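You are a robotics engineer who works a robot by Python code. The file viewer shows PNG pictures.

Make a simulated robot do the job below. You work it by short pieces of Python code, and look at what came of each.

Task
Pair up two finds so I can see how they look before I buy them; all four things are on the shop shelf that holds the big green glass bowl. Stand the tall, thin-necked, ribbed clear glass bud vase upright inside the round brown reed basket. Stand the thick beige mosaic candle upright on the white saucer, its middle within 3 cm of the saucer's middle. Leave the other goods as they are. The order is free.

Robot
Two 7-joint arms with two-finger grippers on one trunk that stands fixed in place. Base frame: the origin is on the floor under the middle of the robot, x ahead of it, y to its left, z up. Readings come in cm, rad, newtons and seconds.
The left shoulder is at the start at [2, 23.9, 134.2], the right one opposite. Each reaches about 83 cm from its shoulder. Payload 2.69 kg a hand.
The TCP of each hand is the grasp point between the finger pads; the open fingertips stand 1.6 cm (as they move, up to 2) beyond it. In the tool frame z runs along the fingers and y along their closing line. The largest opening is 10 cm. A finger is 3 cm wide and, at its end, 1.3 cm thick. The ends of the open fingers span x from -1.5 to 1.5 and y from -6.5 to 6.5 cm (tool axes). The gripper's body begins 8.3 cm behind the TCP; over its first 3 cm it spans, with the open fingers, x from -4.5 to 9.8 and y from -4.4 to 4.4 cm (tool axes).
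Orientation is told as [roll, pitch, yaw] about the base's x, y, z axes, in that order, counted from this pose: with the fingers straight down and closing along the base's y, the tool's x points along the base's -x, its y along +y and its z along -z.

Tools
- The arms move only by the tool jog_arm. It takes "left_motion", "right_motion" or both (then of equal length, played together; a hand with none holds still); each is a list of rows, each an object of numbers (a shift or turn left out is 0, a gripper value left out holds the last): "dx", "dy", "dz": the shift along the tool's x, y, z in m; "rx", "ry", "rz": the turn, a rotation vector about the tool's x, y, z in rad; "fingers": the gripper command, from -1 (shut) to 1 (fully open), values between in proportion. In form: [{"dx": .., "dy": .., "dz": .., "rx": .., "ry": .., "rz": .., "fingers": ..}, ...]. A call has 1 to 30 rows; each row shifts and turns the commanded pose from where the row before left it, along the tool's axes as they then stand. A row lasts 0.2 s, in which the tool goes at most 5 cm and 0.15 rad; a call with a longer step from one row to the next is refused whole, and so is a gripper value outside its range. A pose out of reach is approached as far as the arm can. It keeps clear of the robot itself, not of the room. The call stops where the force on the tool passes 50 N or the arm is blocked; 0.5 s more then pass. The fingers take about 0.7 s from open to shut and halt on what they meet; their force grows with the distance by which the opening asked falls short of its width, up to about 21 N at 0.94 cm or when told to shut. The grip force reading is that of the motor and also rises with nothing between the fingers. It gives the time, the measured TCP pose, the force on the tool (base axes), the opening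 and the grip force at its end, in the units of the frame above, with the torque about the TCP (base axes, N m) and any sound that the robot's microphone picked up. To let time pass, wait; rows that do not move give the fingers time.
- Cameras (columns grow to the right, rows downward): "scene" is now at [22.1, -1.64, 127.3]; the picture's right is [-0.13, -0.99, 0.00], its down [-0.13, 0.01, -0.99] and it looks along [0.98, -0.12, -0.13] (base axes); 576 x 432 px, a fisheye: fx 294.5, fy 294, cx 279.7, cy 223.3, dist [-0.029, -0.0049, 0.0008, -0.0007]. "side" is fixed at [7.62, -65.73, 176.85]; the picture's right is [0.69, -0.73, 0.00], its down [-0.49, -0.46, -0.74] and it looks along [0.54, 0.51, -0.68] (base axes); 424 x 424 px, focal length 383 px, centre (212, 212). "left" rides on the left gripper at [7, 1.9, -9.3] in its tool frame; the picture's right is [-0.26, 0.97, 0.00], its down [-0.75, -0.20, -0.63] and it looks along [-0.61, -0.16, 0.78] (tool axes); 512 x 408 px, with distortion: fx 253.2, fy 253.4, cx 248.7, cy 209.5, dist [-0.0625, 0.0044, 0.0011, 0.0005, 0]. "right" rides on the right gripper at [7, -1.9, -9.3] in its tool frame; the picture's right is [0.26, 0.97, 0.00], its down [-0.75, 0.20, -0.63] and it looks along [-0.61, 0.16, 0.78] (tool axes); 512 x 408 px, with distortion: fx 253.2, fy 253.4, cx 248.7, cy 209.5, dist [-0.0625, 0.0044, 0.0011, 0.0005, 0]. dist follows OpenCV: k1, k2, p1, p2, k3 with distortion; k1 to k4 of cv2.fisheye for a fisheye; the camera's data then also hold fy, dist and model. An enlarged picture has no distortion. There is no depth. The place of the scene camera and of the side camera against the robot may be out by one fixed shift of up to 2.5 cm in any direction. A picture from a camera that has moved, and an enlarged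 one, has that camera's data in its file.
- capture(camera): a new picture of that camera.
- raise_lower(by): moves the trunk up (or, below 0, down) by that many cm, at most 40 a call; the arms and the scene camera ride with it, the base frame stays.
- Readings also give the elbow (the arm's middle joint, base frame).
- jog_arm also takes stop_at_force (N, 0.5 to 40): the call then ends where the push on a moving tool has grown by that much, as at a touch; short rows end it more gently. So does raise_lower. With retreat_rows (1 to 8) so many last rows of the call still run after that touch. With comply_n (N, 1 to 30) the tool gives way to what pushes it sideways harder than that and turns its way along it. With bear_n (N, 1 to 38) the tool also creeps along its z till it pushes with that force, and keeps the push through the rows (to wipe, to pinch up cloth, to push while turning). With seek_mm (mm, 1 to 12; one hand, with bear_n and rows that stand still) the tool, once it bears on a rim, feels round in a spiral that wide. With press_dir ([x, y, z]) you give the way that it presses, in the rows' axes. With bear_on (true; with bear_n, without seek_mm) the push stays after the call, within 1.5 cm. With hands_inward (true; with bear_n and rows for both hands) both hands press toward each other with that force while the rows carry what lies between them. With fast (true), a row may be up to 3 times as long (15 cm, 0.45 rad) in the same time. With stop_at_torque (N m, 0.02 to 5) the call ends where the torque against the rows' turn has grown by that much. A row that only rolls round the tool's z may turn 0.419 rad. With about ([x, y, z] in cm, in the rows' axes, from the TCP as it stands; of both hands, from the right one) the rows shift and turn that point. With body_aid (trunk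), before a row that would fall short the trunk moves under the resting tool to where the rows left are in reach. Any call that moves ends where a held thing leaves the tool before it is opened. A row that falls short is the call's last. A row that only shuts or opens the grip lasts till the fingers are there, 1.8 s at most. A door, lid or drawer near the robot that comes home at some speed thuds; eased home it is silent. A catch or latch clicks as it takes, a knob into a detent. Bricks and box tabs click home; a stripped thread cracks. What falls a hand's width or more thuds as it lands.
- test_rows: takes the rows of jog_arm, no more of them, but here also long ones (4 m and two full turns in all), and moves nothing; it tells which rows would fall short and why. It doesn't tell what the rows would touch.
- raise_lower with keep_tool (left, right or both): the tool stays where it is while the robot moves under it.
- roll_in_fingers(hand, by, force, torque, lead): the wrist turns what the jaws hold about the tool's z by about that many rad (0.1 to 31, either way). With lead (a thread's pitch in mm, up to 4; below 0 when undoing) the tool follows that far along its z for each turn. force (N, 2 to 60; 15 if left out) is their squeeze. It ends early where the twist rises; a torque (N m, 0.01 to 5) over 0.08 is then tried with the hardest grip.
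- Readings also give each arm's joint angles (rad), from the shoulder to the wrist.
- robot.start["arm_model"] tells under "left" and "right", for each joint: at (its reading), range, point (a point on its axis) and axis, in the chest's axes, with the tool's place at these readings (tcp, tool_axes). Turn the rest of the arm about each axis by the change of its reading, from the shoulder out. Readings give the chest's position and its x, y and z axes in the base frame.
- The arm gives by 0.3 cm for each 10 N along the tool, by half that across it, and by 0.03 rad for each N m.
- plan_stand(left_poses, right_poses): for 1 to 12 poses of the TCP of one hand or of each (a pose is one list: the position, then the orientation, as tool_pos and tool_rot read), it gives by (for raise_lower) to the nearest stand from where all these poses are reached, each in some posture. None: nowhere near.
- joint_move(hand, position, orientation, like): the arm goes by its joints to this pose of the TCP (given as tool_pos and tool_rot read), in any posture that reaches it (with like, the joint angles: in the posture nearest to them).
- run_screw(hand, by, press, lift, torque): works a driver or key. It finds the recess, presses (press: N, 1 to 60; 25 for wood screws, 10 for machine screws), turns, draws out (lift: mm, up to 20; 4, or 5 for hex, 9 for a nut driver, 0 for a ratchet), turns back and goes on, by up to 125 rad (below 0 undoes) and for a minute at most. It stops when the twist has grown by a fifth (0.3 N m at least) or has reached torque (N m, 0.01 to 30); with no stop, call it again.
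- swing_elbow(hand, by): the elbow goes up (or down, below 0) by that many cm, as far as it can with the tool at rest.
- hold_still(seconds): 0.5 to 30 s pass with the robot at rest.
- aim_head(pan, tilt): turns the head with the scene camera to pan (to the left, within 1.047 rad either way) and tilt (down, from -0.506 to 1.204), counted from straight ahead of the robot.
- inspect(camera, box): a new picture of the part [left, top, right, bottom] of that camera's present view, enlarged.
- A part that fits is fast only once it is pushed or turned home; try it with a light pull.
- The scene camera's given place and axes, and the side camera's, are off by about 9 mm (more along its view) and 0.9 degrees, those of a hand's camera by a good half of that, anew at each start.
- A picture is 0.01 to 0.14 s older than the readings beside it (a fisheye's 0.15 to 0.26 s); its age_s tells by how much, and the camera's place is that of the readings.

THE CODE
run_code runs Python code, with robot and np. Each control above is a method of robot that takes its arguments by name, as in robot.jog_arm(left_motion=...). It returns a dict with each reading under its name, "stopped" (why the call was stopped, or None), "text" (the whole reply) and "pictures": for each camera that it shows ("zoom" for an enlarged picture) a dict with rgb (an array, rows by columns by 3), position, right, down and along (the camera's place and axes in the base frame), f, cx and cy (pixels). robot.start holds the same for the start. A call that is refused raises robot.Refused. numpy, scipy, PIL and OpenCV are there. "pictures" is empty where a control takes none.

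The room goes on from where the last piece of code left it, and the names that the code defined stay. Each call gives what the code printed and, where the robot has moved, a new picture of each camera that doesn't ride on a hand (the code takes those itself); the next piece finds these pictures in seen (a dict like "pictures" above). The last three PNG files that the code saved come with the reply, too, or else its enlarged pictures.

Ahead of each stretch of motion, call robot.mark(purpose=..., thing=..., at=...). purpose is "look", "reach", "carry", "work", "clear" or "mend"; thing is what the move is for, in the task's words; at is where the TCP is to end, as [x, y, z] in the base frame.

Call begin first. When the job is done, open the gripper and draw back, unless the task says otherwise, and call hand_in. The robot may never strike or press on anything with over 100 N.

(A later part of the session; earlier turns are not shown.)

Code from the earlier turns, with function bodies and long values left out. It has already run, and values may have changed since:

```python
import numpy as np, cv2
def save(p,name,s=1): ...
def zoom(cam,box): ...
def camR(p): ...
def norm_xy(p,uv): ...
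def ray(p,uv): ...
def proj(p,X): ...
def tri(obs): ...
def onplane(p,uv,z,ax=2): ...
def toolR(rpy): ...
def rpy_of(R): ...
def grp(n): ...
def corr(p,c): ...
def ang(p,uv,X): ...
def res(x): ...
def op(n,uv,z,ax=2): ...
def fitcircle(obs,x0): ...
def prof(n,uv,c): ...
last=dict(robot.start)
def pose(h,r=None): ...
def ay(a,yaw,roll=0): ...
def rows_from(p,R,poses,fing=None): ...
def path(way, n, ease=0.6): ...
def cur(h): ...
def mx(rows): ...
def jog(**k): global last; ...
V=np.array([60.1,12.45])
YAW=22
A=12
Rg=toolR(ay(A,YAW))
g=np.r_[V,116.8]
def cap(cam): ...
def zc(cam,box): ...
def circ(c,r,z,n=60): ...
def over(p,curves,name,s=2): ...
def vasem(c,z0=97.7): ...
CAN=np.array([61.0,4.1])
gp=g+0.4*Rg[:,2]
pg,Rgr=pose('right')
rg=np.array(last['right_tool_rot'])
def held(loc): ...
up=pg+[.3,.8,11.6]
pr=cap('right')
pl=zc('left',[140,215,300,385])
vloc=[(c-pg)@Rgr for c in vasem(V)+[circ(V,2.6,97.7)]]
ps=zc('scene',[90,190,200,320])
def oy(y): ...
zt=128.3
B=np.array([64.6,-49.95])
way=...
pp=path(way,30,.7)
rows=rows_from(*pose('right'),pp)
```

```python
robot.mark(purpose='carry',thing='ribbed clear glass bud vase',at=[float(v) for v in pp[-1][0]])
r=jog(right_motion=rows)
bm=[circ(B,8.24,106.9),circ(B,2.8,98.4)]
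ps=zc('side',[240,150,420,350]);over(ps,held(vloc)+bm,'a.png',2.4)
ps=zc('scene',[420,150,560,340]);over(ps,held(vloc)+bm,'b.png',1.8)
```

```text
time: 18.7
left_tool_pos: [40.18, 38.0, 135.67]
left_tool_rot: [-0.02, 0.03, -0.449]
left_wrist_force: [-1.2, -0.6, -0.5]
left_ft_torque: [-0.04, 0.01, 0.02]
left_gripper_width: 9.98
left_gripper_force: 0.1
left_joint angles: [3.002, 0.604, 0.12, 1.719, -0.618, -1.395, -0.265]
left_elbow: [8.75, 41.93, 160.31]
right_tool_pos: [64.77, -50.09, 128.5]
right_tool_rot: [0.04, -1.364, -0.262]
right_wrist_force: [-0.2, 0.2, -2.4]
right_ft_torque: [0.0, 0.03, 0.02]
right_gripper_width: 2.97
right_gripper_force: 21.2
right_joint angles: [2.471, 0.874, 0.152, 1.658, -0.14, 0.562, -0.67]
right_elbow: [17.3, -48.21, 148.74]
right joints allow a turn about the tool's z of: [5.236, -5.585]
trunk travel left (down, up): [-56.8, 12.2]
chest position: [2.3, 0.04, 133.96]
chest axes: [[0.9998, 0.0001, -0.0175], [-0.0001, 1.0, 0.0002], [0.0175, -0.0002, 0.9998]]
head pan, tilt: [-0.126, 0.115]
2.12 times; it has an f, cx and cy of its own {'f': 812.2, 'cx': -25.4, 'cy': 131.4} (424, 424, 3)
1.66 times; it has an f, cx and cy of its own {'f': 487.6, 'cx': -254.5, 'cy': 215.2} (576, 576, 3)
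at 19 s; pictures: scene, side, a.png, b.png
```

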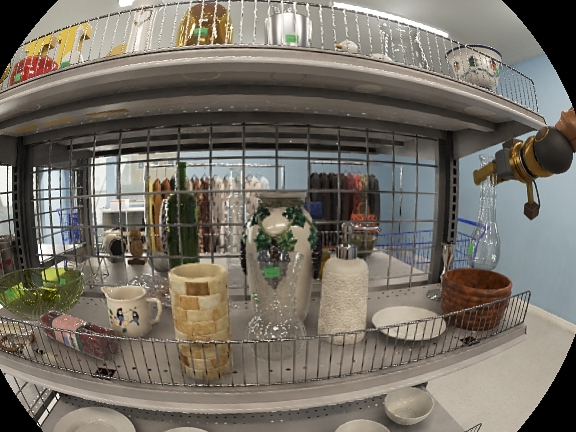

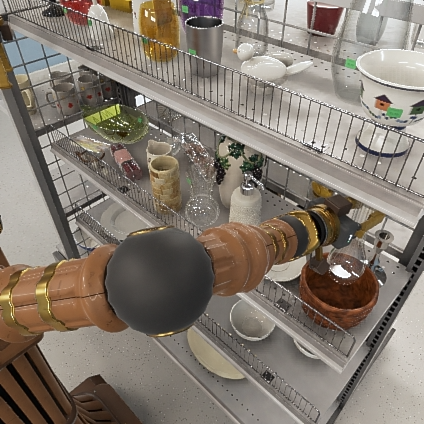

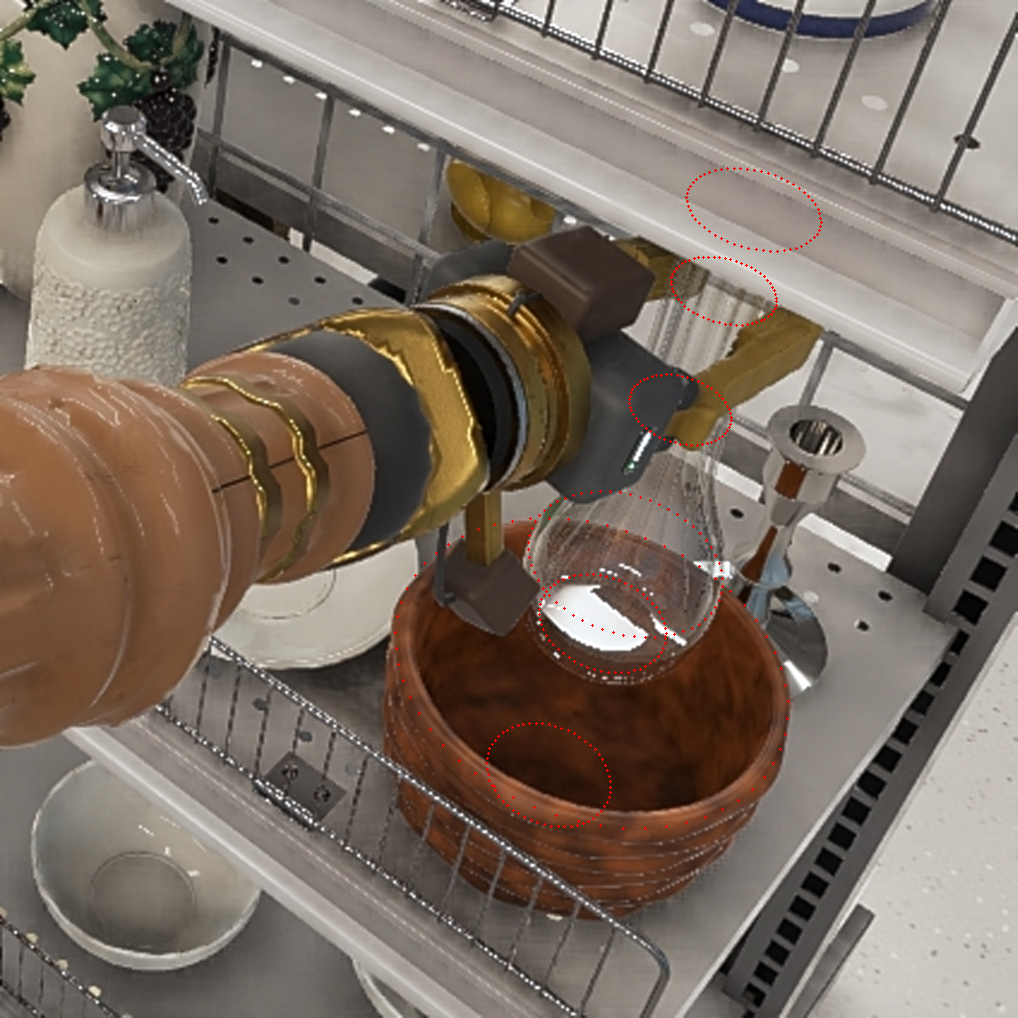

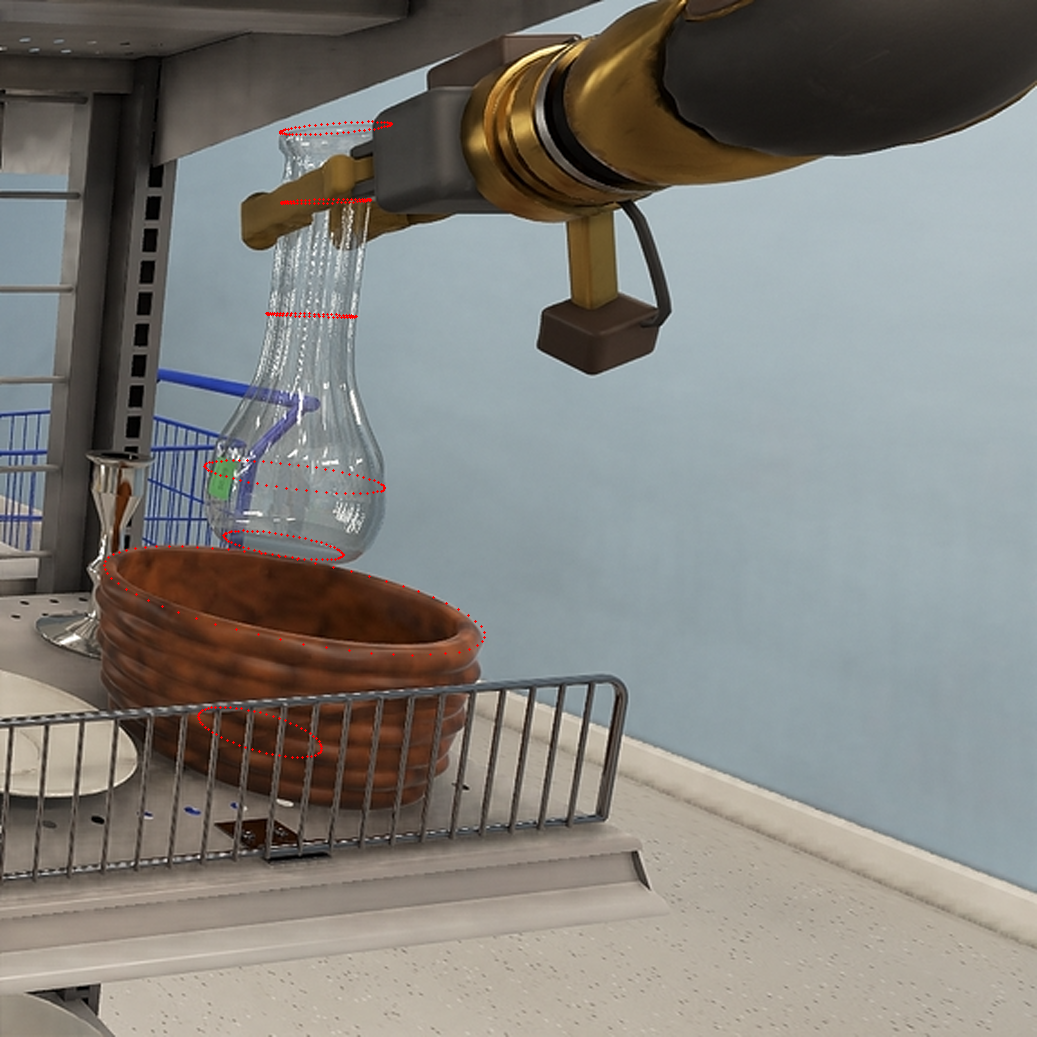

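```python
p,R=pose('right')
for uv in [(593,375),(538,345),(655,350)]:
    o,d=ray(ps,np.array(uv)/1.8);o=(o-p)@R;d=d@R
    for yy in(-.6,-2,-3.4):
        X=o+d*(yy-o[1])/d[1];print(uv,X.round(1),(R@X+p).round(1))
print([c.mean(0).round(2) for c in held(vloc)])
```

```text
(593, 375) [ 10.1  -0.6 -12.3] [ 50.9 -47.5 121.1]
(593, 375) [ 10.   -2.  -10.9] [ 52.  -49.2 121. ]
(593, 375) [ 9.8 -3.4 -9.5] [ 53.  -50.8 120.8]
(538, 345) [  8.7  -0.6 -10.3] [ 53.1 -48.  122.1]
(538, 345) [ 8.5 -2.  -8.8] [ 54.2 -49.7 122. ]
(538, 345) [ 8.3 -3.4 -7.3] [ 55.4 -51.4 121.9]
(655, 350) [  9.4  -0.6 -14.4] [ 49.1 -47.1 122.3]
(655, 350) [  9.2  -2.  -13.1] [ 50.  -48.7 122.2]
(655, 350) [  9.   -3.4 -11.8] [ 51.  -50.4 122.1]
[array([ 64.55, -50.06, 132.62]), array([ 64.55, -50.04, 128.82]), array([ 64.55, -50.02, 122.72]), array([ 64.59, -50.  , 113.72]), array([ 64.58, -49.98, 109.72])]
at 19 s; pictures: none, as the robot has not moved
```

```python
ro=oy(-14)
robot.mark(purpose='carry',thing='ribbed clear glass bud vase',at=[64.8,-50.0,117.2])
pp=path([cur('right'),[64.8,-50.0,119.0]+ro],8,.8)
r=jog(right_motion=rows_from(*pose('right'),pp))
if r['stopped'] is None:
    p,R=pose('right');n=int((p[2]-116.2)/.2)
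    pp=[(p+[0,0,-.2*(i+1)],R) for i in range(n)]
    r=jog(right_motion=rows_from(p,R,pp),stop_at_force=3)
ps=zc('side',[240,170,420,370]);over(ps,held(vloc)+bm[:1],'a.png',2.4)
ps=zc('scene',[420,190,550,340]);over(ps,held(vloc)+bm[:1],'b.png',1.8)
pr=cap('right');over(pr,held(vloc)[:3],'c.png')
```

```text
time: 20.6
left_tool_pos: [40.19, 37.99, 135.66]
left_tool_rot: [-0.022, 0.03, -0.449]
left_wrist_force: [0.3, -0.3, 0.0]
left_ft_torque: [0.03, 0.02, -0.01]
left_gripper_width: 9.98
left_gripper_force: 0.0
left_joint angles: [3.002, 0.604, 0.12, 1.719, -0.618, -1.396, -0.265]
left_elbow: [8.57, 42.12, 160.15]
right_tool_pos: [64.67, -50.1, 118.77]
right_tool_rot: [0.009, -1.367, -0.235]
right_wrist_force: [0.8, -0.5, -3.2]
right_ft_torque: [-0.01, 0.01, 0.0]
right_gripper_width: 2.97
right_gripper_force: 21.1
right_joint angles: [2.154, 0.937, 0.312, 1.597, -0.323, 0.696, -0.583]
right_elbow: [20.2, -49.22, 142.62]
right joints allow a turn about the tool's z of: [5.061, -5.585]
trunk travel left (down, up): [-56.8, 12.2]
chest position: [2.31, 0.03, 133.94]
chest axes: [[0.9998, 0.0001, -0.0176], [-0.0001, 1.0, 0.0002], [0.0176, -0.0002, 0.9998]]
head pan, tilt: [-0.126, 0.115]
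time: 23.3
left_tool_pos: [40.16, 37.85, 135.62]
left_tool_rot: [-0.022, 0.03, -0.451]
left_wrist_force: [-0.8, 0.6, -0.5]
left_ft_torque: [0.02, -0.02, -0.01]
left_gripper_width: 9.98
left_gripper_force: 0.1
left_joint angles: [3.0, 0.602, 0.12, 1.721, -0.614, -1.391, -0.267]
left_elbow: [8.83, 41.69, 160.29]
right_tool_pos: [64.71, -49.93, 117.21]
right_tool_rot: [-0.01, -1.369, -0.211]
right_wrist_force: [0.1, -0.1, -0.2]
right_ft_torque: [-0.12, -0.03, -0.05]
right_gripper_width: 2.97
right_gripper_force: 20.7
right_joint angles: [2.098, 0.93, 0.328, 1.58, -0.353, 0.723, -0.553]
right_elbow: [20.75, -49.41, 141.73]
right joints allow a turn about the tool's z of: [5.061, -5.585]
trunk travel left (down, up): [-56.8, 12.2]
chest position: [2.27, 0.04, 133.94]
chest axes: [[0.9999, 0.0001, -0.0172], [0.0, 1.0, 0.0002], [0.0172, -0.0002, 0.9999]]
head pan, tilt: [-0.126, 0.115]
stopped in row 11 (right hand): the force on the tool changed by as much as was asked; the commanded pose now lies on the row's line, as far along as the tool got
2.12 times; it has an f, cx and cy of its own {'f': 812.2, 'cx': -25.4, 'cy': 89.0} (424, 424, 3)
1.89 times; it has an f, cx and cy of its own {'f': 556.7, 'cx': -291.3, 'cy': 148.4} (576, 576, 3)
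at 23 s; pictures: scene, side, a.png, b.png, c.png
```

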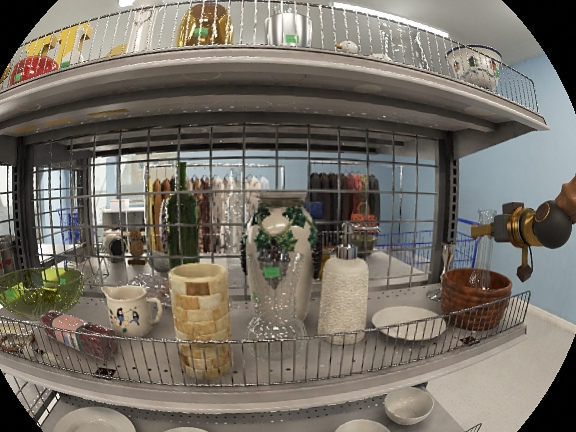

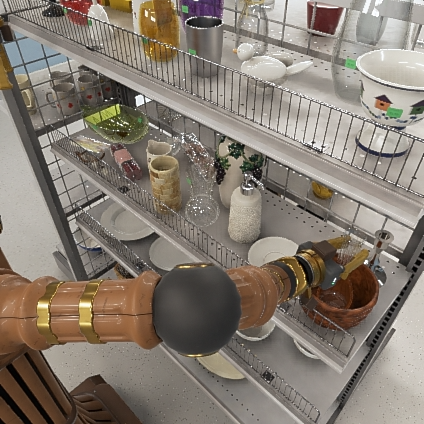

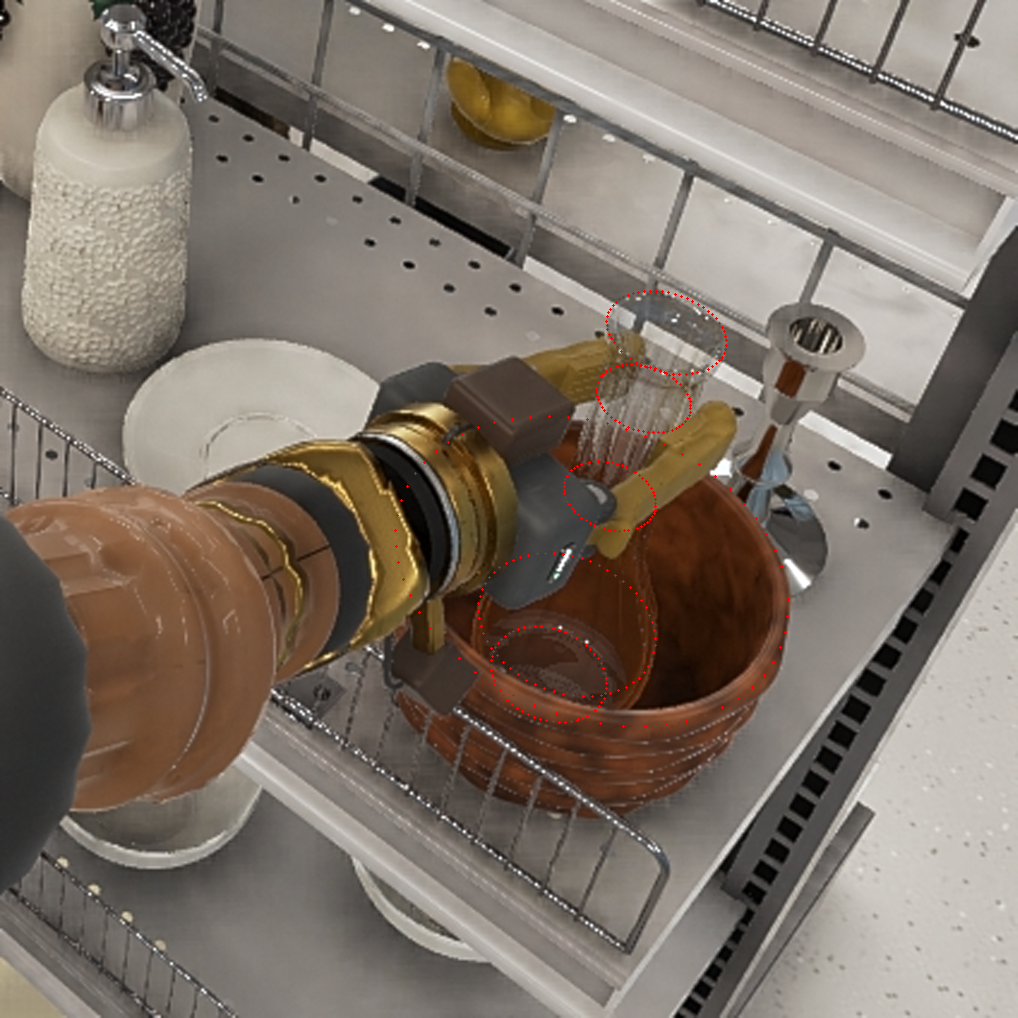

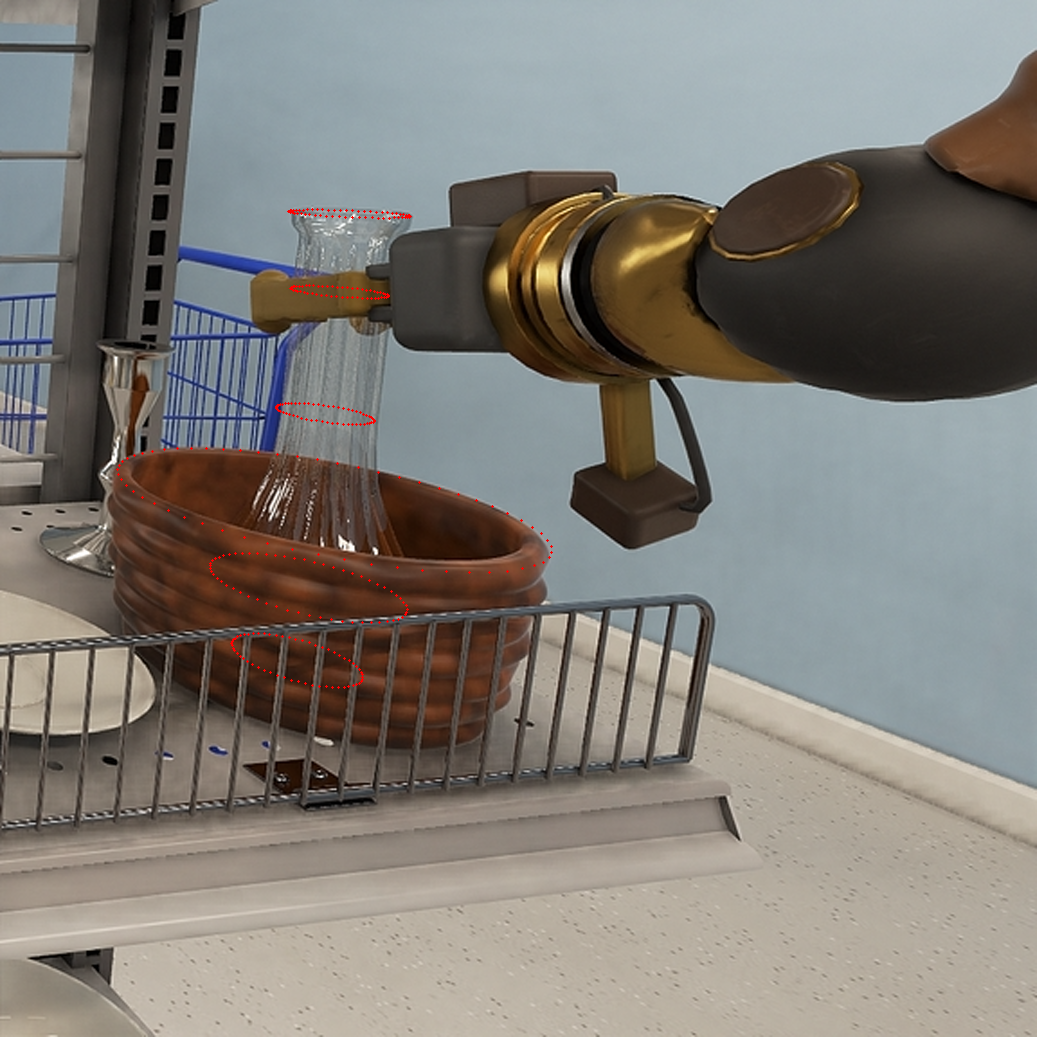

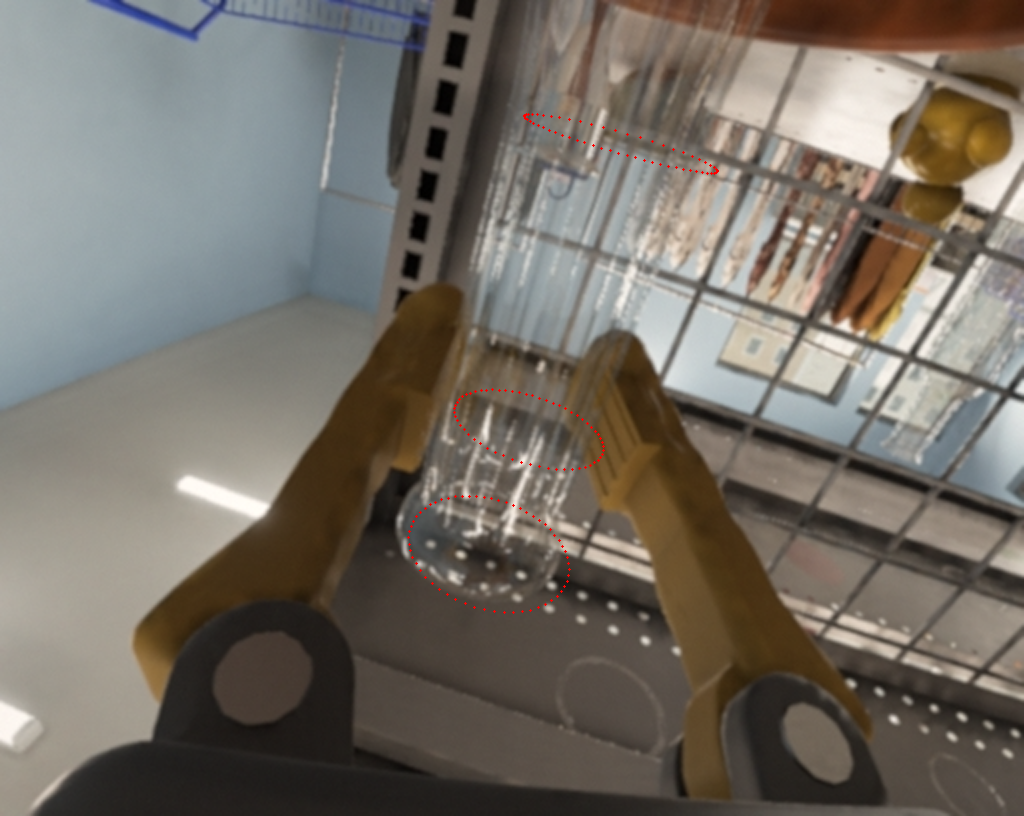

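```python
p,R=pose('right');Vend=held(vloc)
robot.mark(purpose='clear',thing='ribbed clear glass bud vase',at=[float(v) for v in p-8*R[:,2]])
pp=[(p,R)]*4+path([cur('right'),list(p-8*R[:,2])+list(last['right_tool_rot'])],5,.6)
r=jog(right_motion=rows_from(p,R,pp,[-.33,-.1,.25,.6,.9,1,1,1,1]))
ps=zc('side',[240,170,420,370]);over(ps,Vend+bm[:1],'a.png',2.4)
ps=zc('scene',[420,190,550,340]);over(ps,Vend+bm[:1],'b.png',1.8)
```

```text
time: 27.3
left_tool_pos: [40.16, 37.87, 135.6]
left_tool_rot: [-0.022, 0.03, -0.451]
left_wrist_force: [-0.4, 0.7, 1.1]
left_ft_torque: [-0.02, -0.03, 0.02]
left_gripper_width: 9.98
left_gripper_force: 0.1
left_joint angles: [3.0, 0.602, 0.12, 1.721, -0.614, -1.391, -0.267]
left_elbow: [8.83, 41.69, 160.29]
right_tool_pos: [57.18, -48.22, 118.84]
right_tool_rot: [0.001, -1.362, -0.228]
right_wrist_force: [-0.8, -0.5, 0.4]
right_ft_torque: [0.04, -0.02, 0.04]
right_gripper_width: 9.98
right_gripper_force: 0.1
right_joint angles: [2.396, 1.077, 0.12, 1.93, -0.325, 0.853, -0.717]
right_elbow: [14.93, -51.99, 143.43]
right joints allow a turn about the tool's z of: [4.363, -4.363]
trunk travel left (down, up): [-56.8, 12.2]
chest position: [2.27, 0.05, 133.94]
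chest axes: [[0.9999, 0.0, -0.0172], [0.0, 1.0, 0.0], [0.0172, 0.0, 0.9999]]
head pan, tilt: [-0.126, 0.115]
2.12 times; it has an f, cx and cy of its own {'f': 812.2, 'cx': -25.4, 'cy': 89.0} (424, 424, 3)
1.89 times; it has an f, cx and cy of its own {'f': 556.7, 'cx': -291.3, 'cy': 148.4} (576, 576, 3)
at 27 s; pictures: scene, side, a.png, b.png
```

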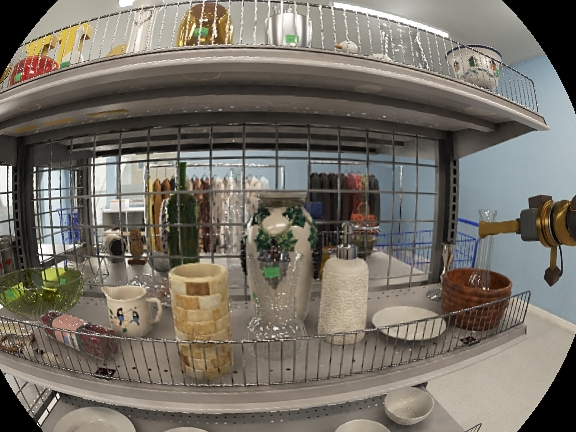

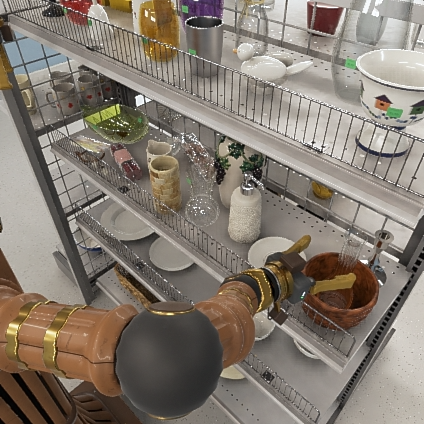

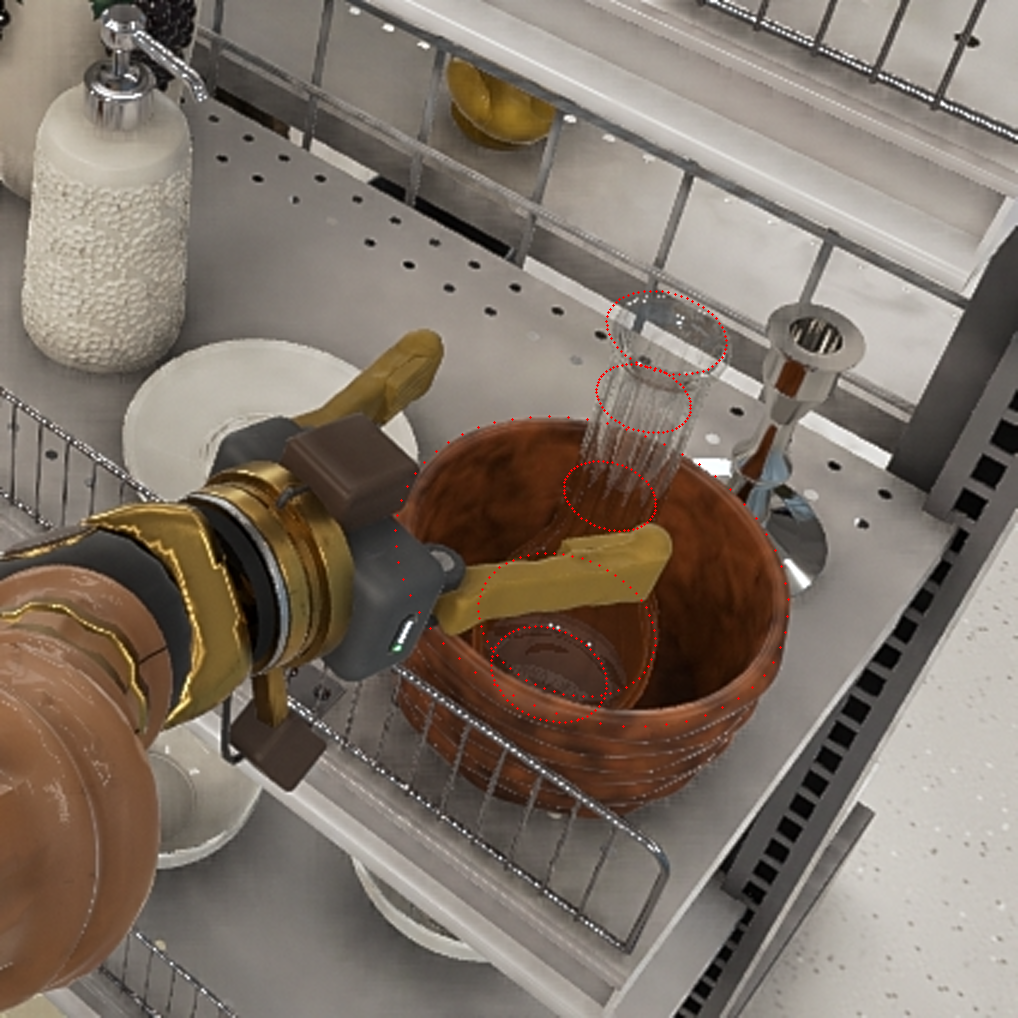

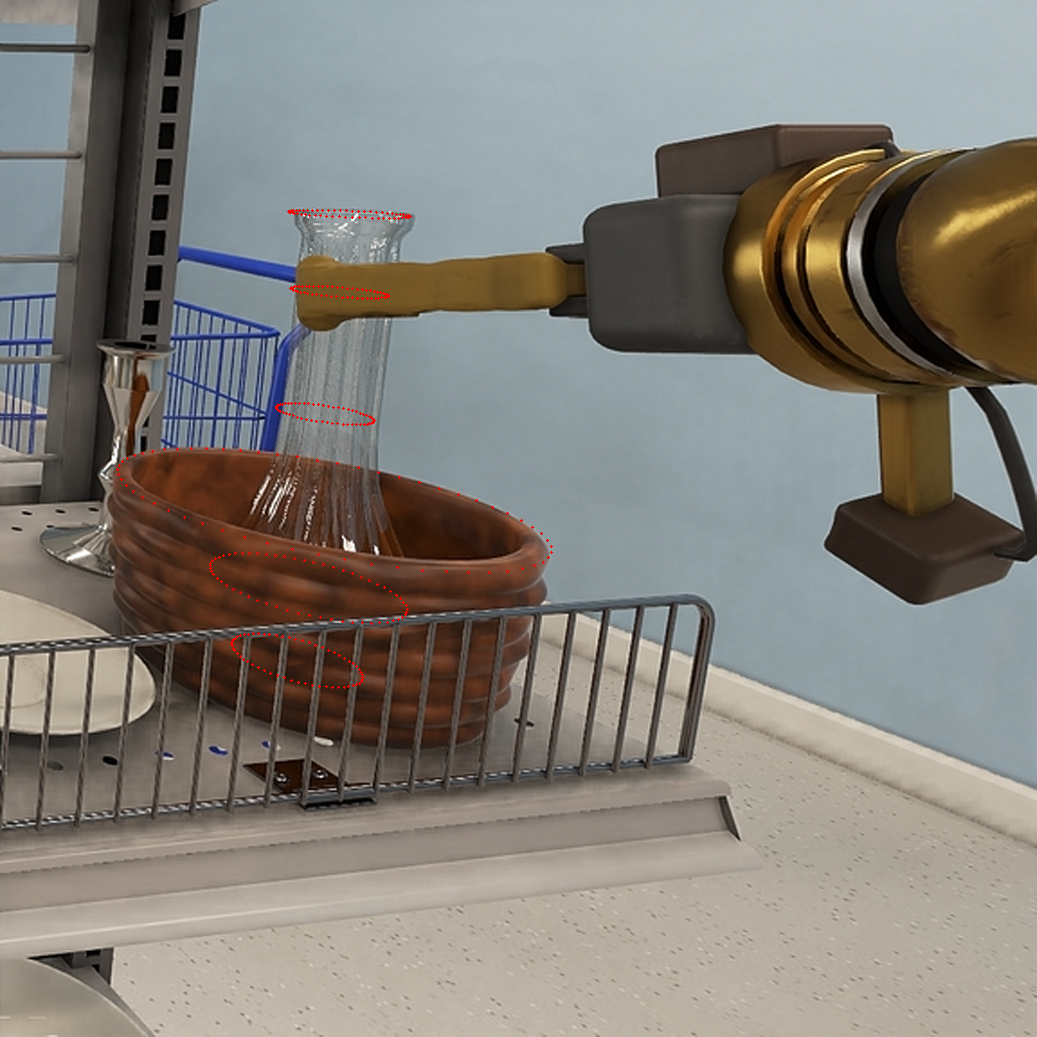

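```python
AC,YC=27,20;u=np.array([np.cos(np.radians(YC)),np.sin(np.radians(YC)),0])
gc=np.r_[CAN,110.7];prec=gc-8.5*u+[0,0,1.3]
way=[cur('right'),[53.5,-38,118]+ay(16,-7),[51,-18,115]+ay(23,9),[51,-5,113]+ay(26.5,18),list(prec)+ay(AC,YC)]
pp=path(way,18,.6);rows=rows_from(*pose('right'),pp);print(mx(rows))
G2=np.array([64.25,-7.0]);SAU=np.array([65.78,-33.03])
fp=np.array([[x,s*y,z] for x in(-1.5,1.5) for s in(-1,1) for y,z in[(6.5,1.2),(5.8,1.6),(5,.7),(5.7,-2),(4.2,-2)]])
def clr(poses,c,r): return [round(float(np.linalg.norm((fp@R.T+p)[:,:2]-c,axis=1).min()-r),1) for p,R in poses]
p2=path([way[-1],list(gc)+ay(AC,YC)],10,0)
print('glass',clr(pp,G2,4.2),clr(p2,G2,3.9));print('candle',clr(pp,CAN,4.13),clr(p2,CAN,4.13));print('vase',clr(pp,B,2.2)[:6])
full=[pp[5],pp[9],pp[13],pp[-1],p2[-1]]+[(np.array(q,float),toolR(ay(AC,y))) for q,y in [((61,4.8,121.5),20),((55,4,121.5),22),((52.5,-7,121.5),15),((54,-20,121.5),5),((60,-32,121.5),-5),((65.8,-33,117),-8),((65.8,-33,111),-8)]]
print(robot.test_rows(right_motion=rows_from(*pose('right'),full))['text'])
```

```text
(np.float64(0.04537833002421954), np.float64(0.07096667360409592))
glass [30.2, 29.0, 27.5, 25.6, 23.2, 20.3, 17.2, 14.1, 11.4, 9.3, 8.3, 8.6, 6.9, 5.7, 4.9, 4.2, 3.8, 3.6] [3.3, 2.7, 2.2, 1.8, 1.4, 1.2, 1.1, 1.2, 1.1, 1.3]
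candle [41.0, 39.7, 38.1, 36.1, 33.5, 30.3, 26.7, 22.7, 18.7, 14.9, 11.5, 8.9, 7.1, 6.1, 5.4, 4.9, 4.6, 4.5] [3.9, 3.3, 2.7, 2.1, 1.7, 1.3, 1.0, 0.9, 0.5, 0.2]
vase [5.8, 5.8, 6.2, 7.0, 8.4, 10.5]
every row is in reach
at 27 s; pictures: scene, side
```

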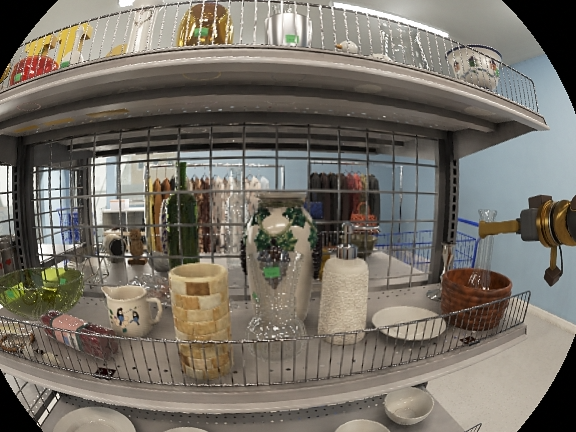

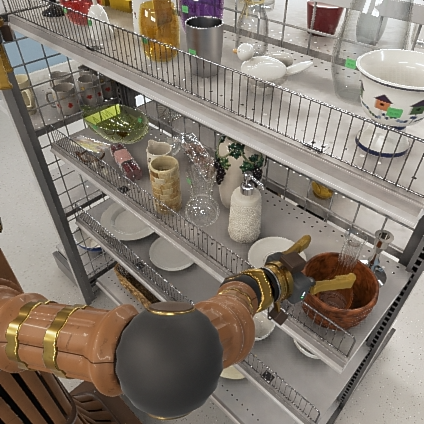

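```python
robot.mark(purpose='reach',thing='beige mosaic candle',at=[float(v) for v in prec])
r=jog(right_motion=rows)
def canm(c,z0=97.7): return [circ(c,4.13,z0+15.7),circ(c,4.13,z0+11),circ(c,4.13,z0)]
pr=cap('right');over(pr,canm(CAN)[:2]+[circ(G2,4.2,114.8)],'a.png')
pl=zc('left',[150,200,300,330]);over(pl,canm(CAN)+[circ(G2,4.2,114.8)],'b.png')
ps=zc('side',[110,130,230,250]);over(ps,canm(CAN)+[circ(G2,4.2,114.8)],'c.png',2.4)
```

```text
time: 32.0
left_tool_pos: [40.08, 37.94, 135.53]
left_tool_rot: [-0.022, 0.03, -0.451]
left_wrist_force: [-0.2, -0.6, 1.0]
left_ft_torque: [-0.01, 0.01, -0.01]
left_gripper_width: 9.98
left_gripper_force: 0.1
left_joint angles: [3.0, 0.602, 0.119, 1.723, -0.614, -1.389, -0.265]
left_elbow: [8.66, 41.83, 160.32]
right_tool_pos: [52.87, 0.98, 111.89]
right_tool_rot: [0.002, -1.103, 0.342]
right_wrist_force: [-0.2, -0.5, -0.2]
right_ft_torque: [0.02, 0.02, 0.01]
right_gripper_width: 9.98
right_gripper_force: 0.0
right_joint angles: [1.951, 0.099, 0.735, 1.991, 0.244, 1.082, -0.81]
right_elbow: [32.72, -25.0, 144.17]
right joints allow a turn about the tool's z of: [5.76, -1.047]
trunk travel left (down, up): [-56.8, 12.2]
chest position: [2.28, 0.06, 133.96]
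chest axes: [[0.9999, 0.0, -0.0173], [0.0, 1.0, 0.0], [0.0173, 0.0, 0.9999]]
head pan, tilt: [-0.126, 0.115]
3.08 times; it has an f, cx and cy of its own {'f': 780.7, 'cx': 331.5, 'cy': 29.7} (410, 512, 3)
3.53 times; it has an f, cx and cy of its own {'f': 1353.7, 'cx': 360.4, 'cy': 289.7} (424, 424, 3)
at 32 s; pictures: scene, side, a.png, b.png, c.png
```

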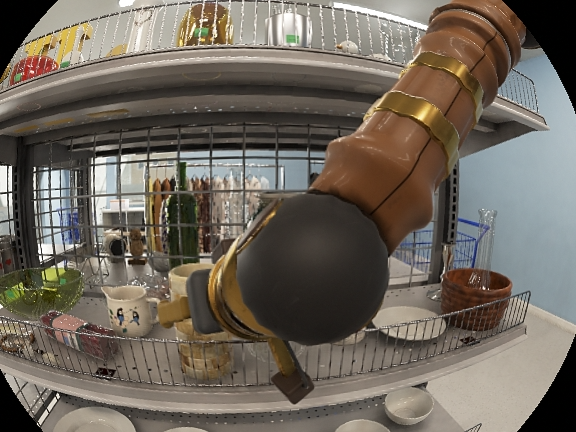

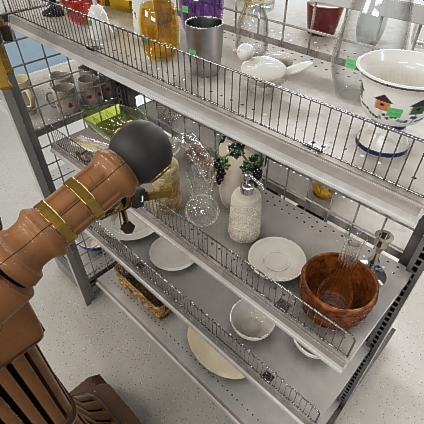

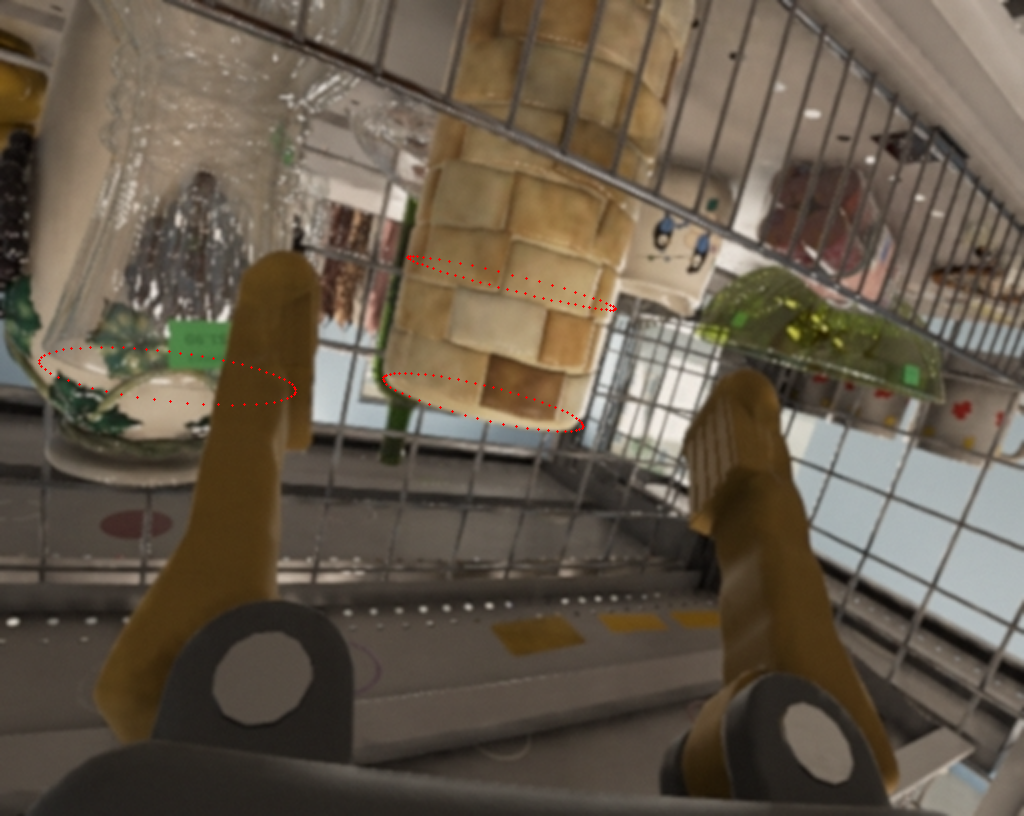

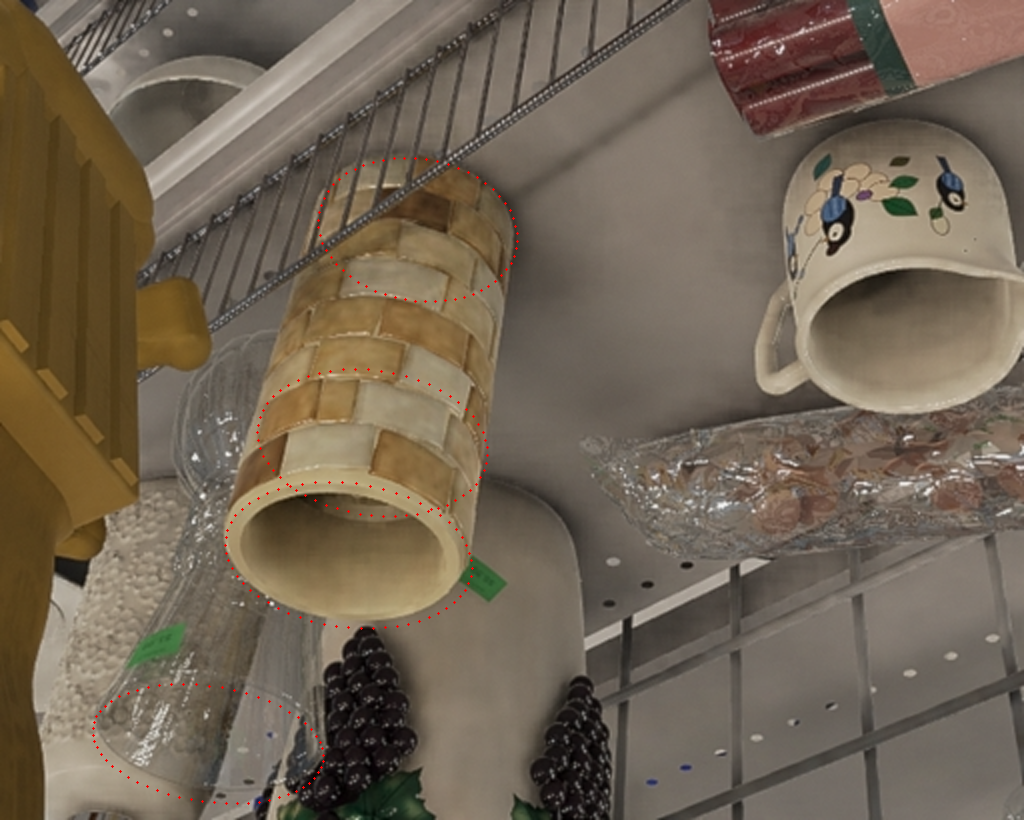

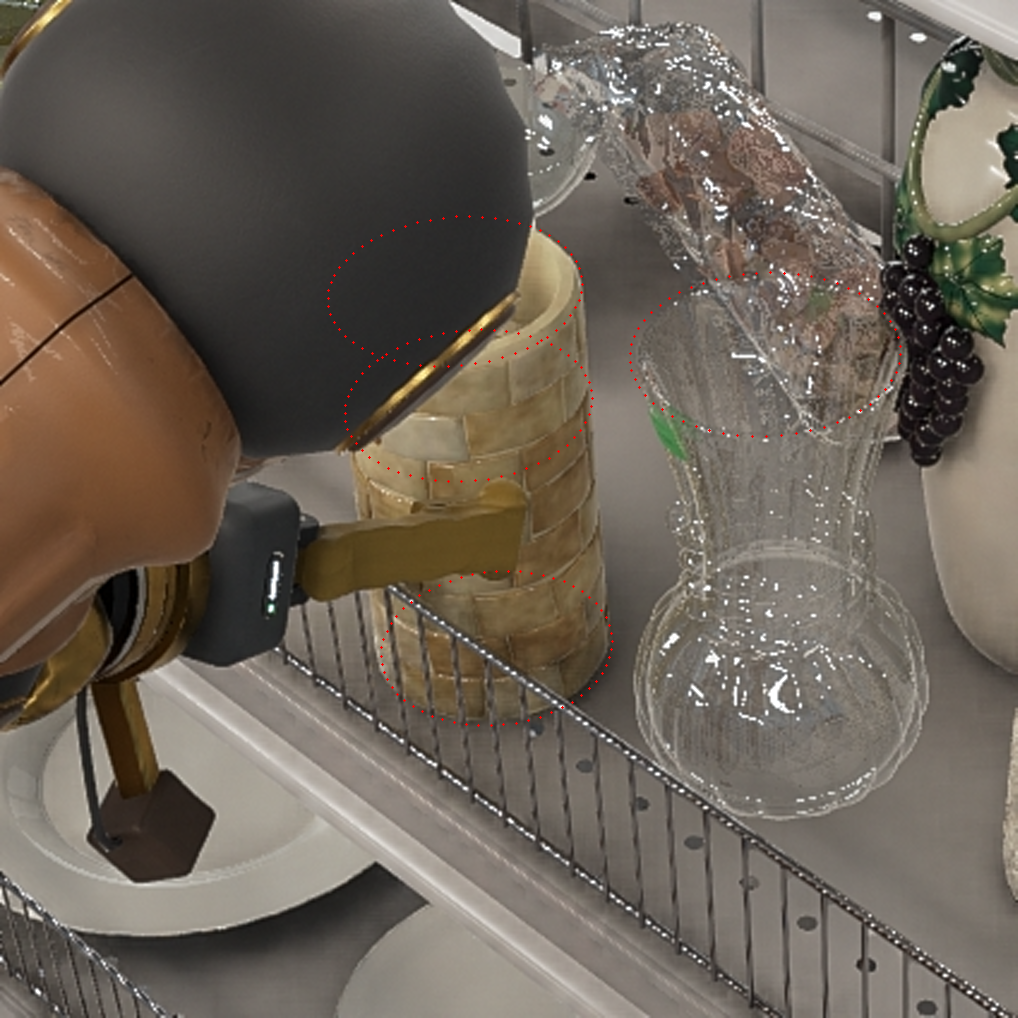

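```python
gt=gc-.45*u
robot.mark(purpose='reach',thing='beige mosaic candle',at=[float(v) for v in gt])
p,R=pose('right');p=np.array([52.88,1.04,111.93])
pp=path([list(p)+list(last['right_tool_rot']),list(gt)+ay(AC,YC)],9,.7);pp+=[pp[-1]]*4
r=jog(right_motion=rows_from(p,R,pp,[None]*9+[.85,.72,.6,.2]))
pr=cap('right');over(pr,canm(CAN)[:2]+[circ(G2,4.2,114.8)],'a.png')
pl=zc('left',[150,200,300,330]);over(pl,canm(CAN)+[circ(G2,4.2,114.8)],'b.png')
ps=zc('side',[110,130,230,250]);over(ps,canm(CAN)+[circ(G2,4.2,114.8)],'c.png',2.4)
```

```text
time: 36.0
left_tool_pos: [40.08, 37.93, 135.52]
left_tool_rot: [-0.022, 0.03, -0.451]
left_wrist_force: [0.2, 0.9, -0.4]
left_mean force: [0.14, -0.16, -0.1]
left_ft_torque: [0.0, 0.01, -0.01]
left_gripper_width: 9.98
left_gripper_force: 0.0
left_joint angles: [3.0, 0.602, 0.119, 1.723, -0.614, -1.391, -0.265]
left_elbow: [8.66, 41.83, 160.32]
right_tool_pos: [60.6, 3.98, 110.43]
right_tool_rot: [-0.011, -1.096, 0.366]
right_wrist_force: [0.6, -0.7, -0.6]
right_mean force: [0.02, -1.32, 0.02]
right_ft_torque: [-0.03, -0.04, -0.01]
right_gripper_width: 8.48
right_gripper_force: 20.1
right_joint angles: [1.871, 0.007, 0.726, 1.627, 0.29, 0.833, -0.878]
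right_elbow: [33.43, -21.95, 141.73]
right joints allow a turn about the tool's z of: [5.76, -1.047]
trunk travel left (down, up): [-56.8, 12.2]
chest position: [2.29, 0.05, 133.94]
chest axes: [[0.9998, 0.0, -0.0173], [0.0, 1.0, 0.0001], [0.0173, -0.0001, 0.9998]]
head pan, tilt: [-0.126, 0.115]
3.08 times; it has an f, cx and cy of its own {'f': 780.7, 'cx': 331.5, 'cy': 29.7} (410, 512, 3)
3.53 times; it has an f, cx and cy of its own {'f': 1353.7, 'cx': 360.4, 'cy': 289.7} (424, 424, 3)
at 36 s; pictures: scene, side, a.png, b.png, c.png
```

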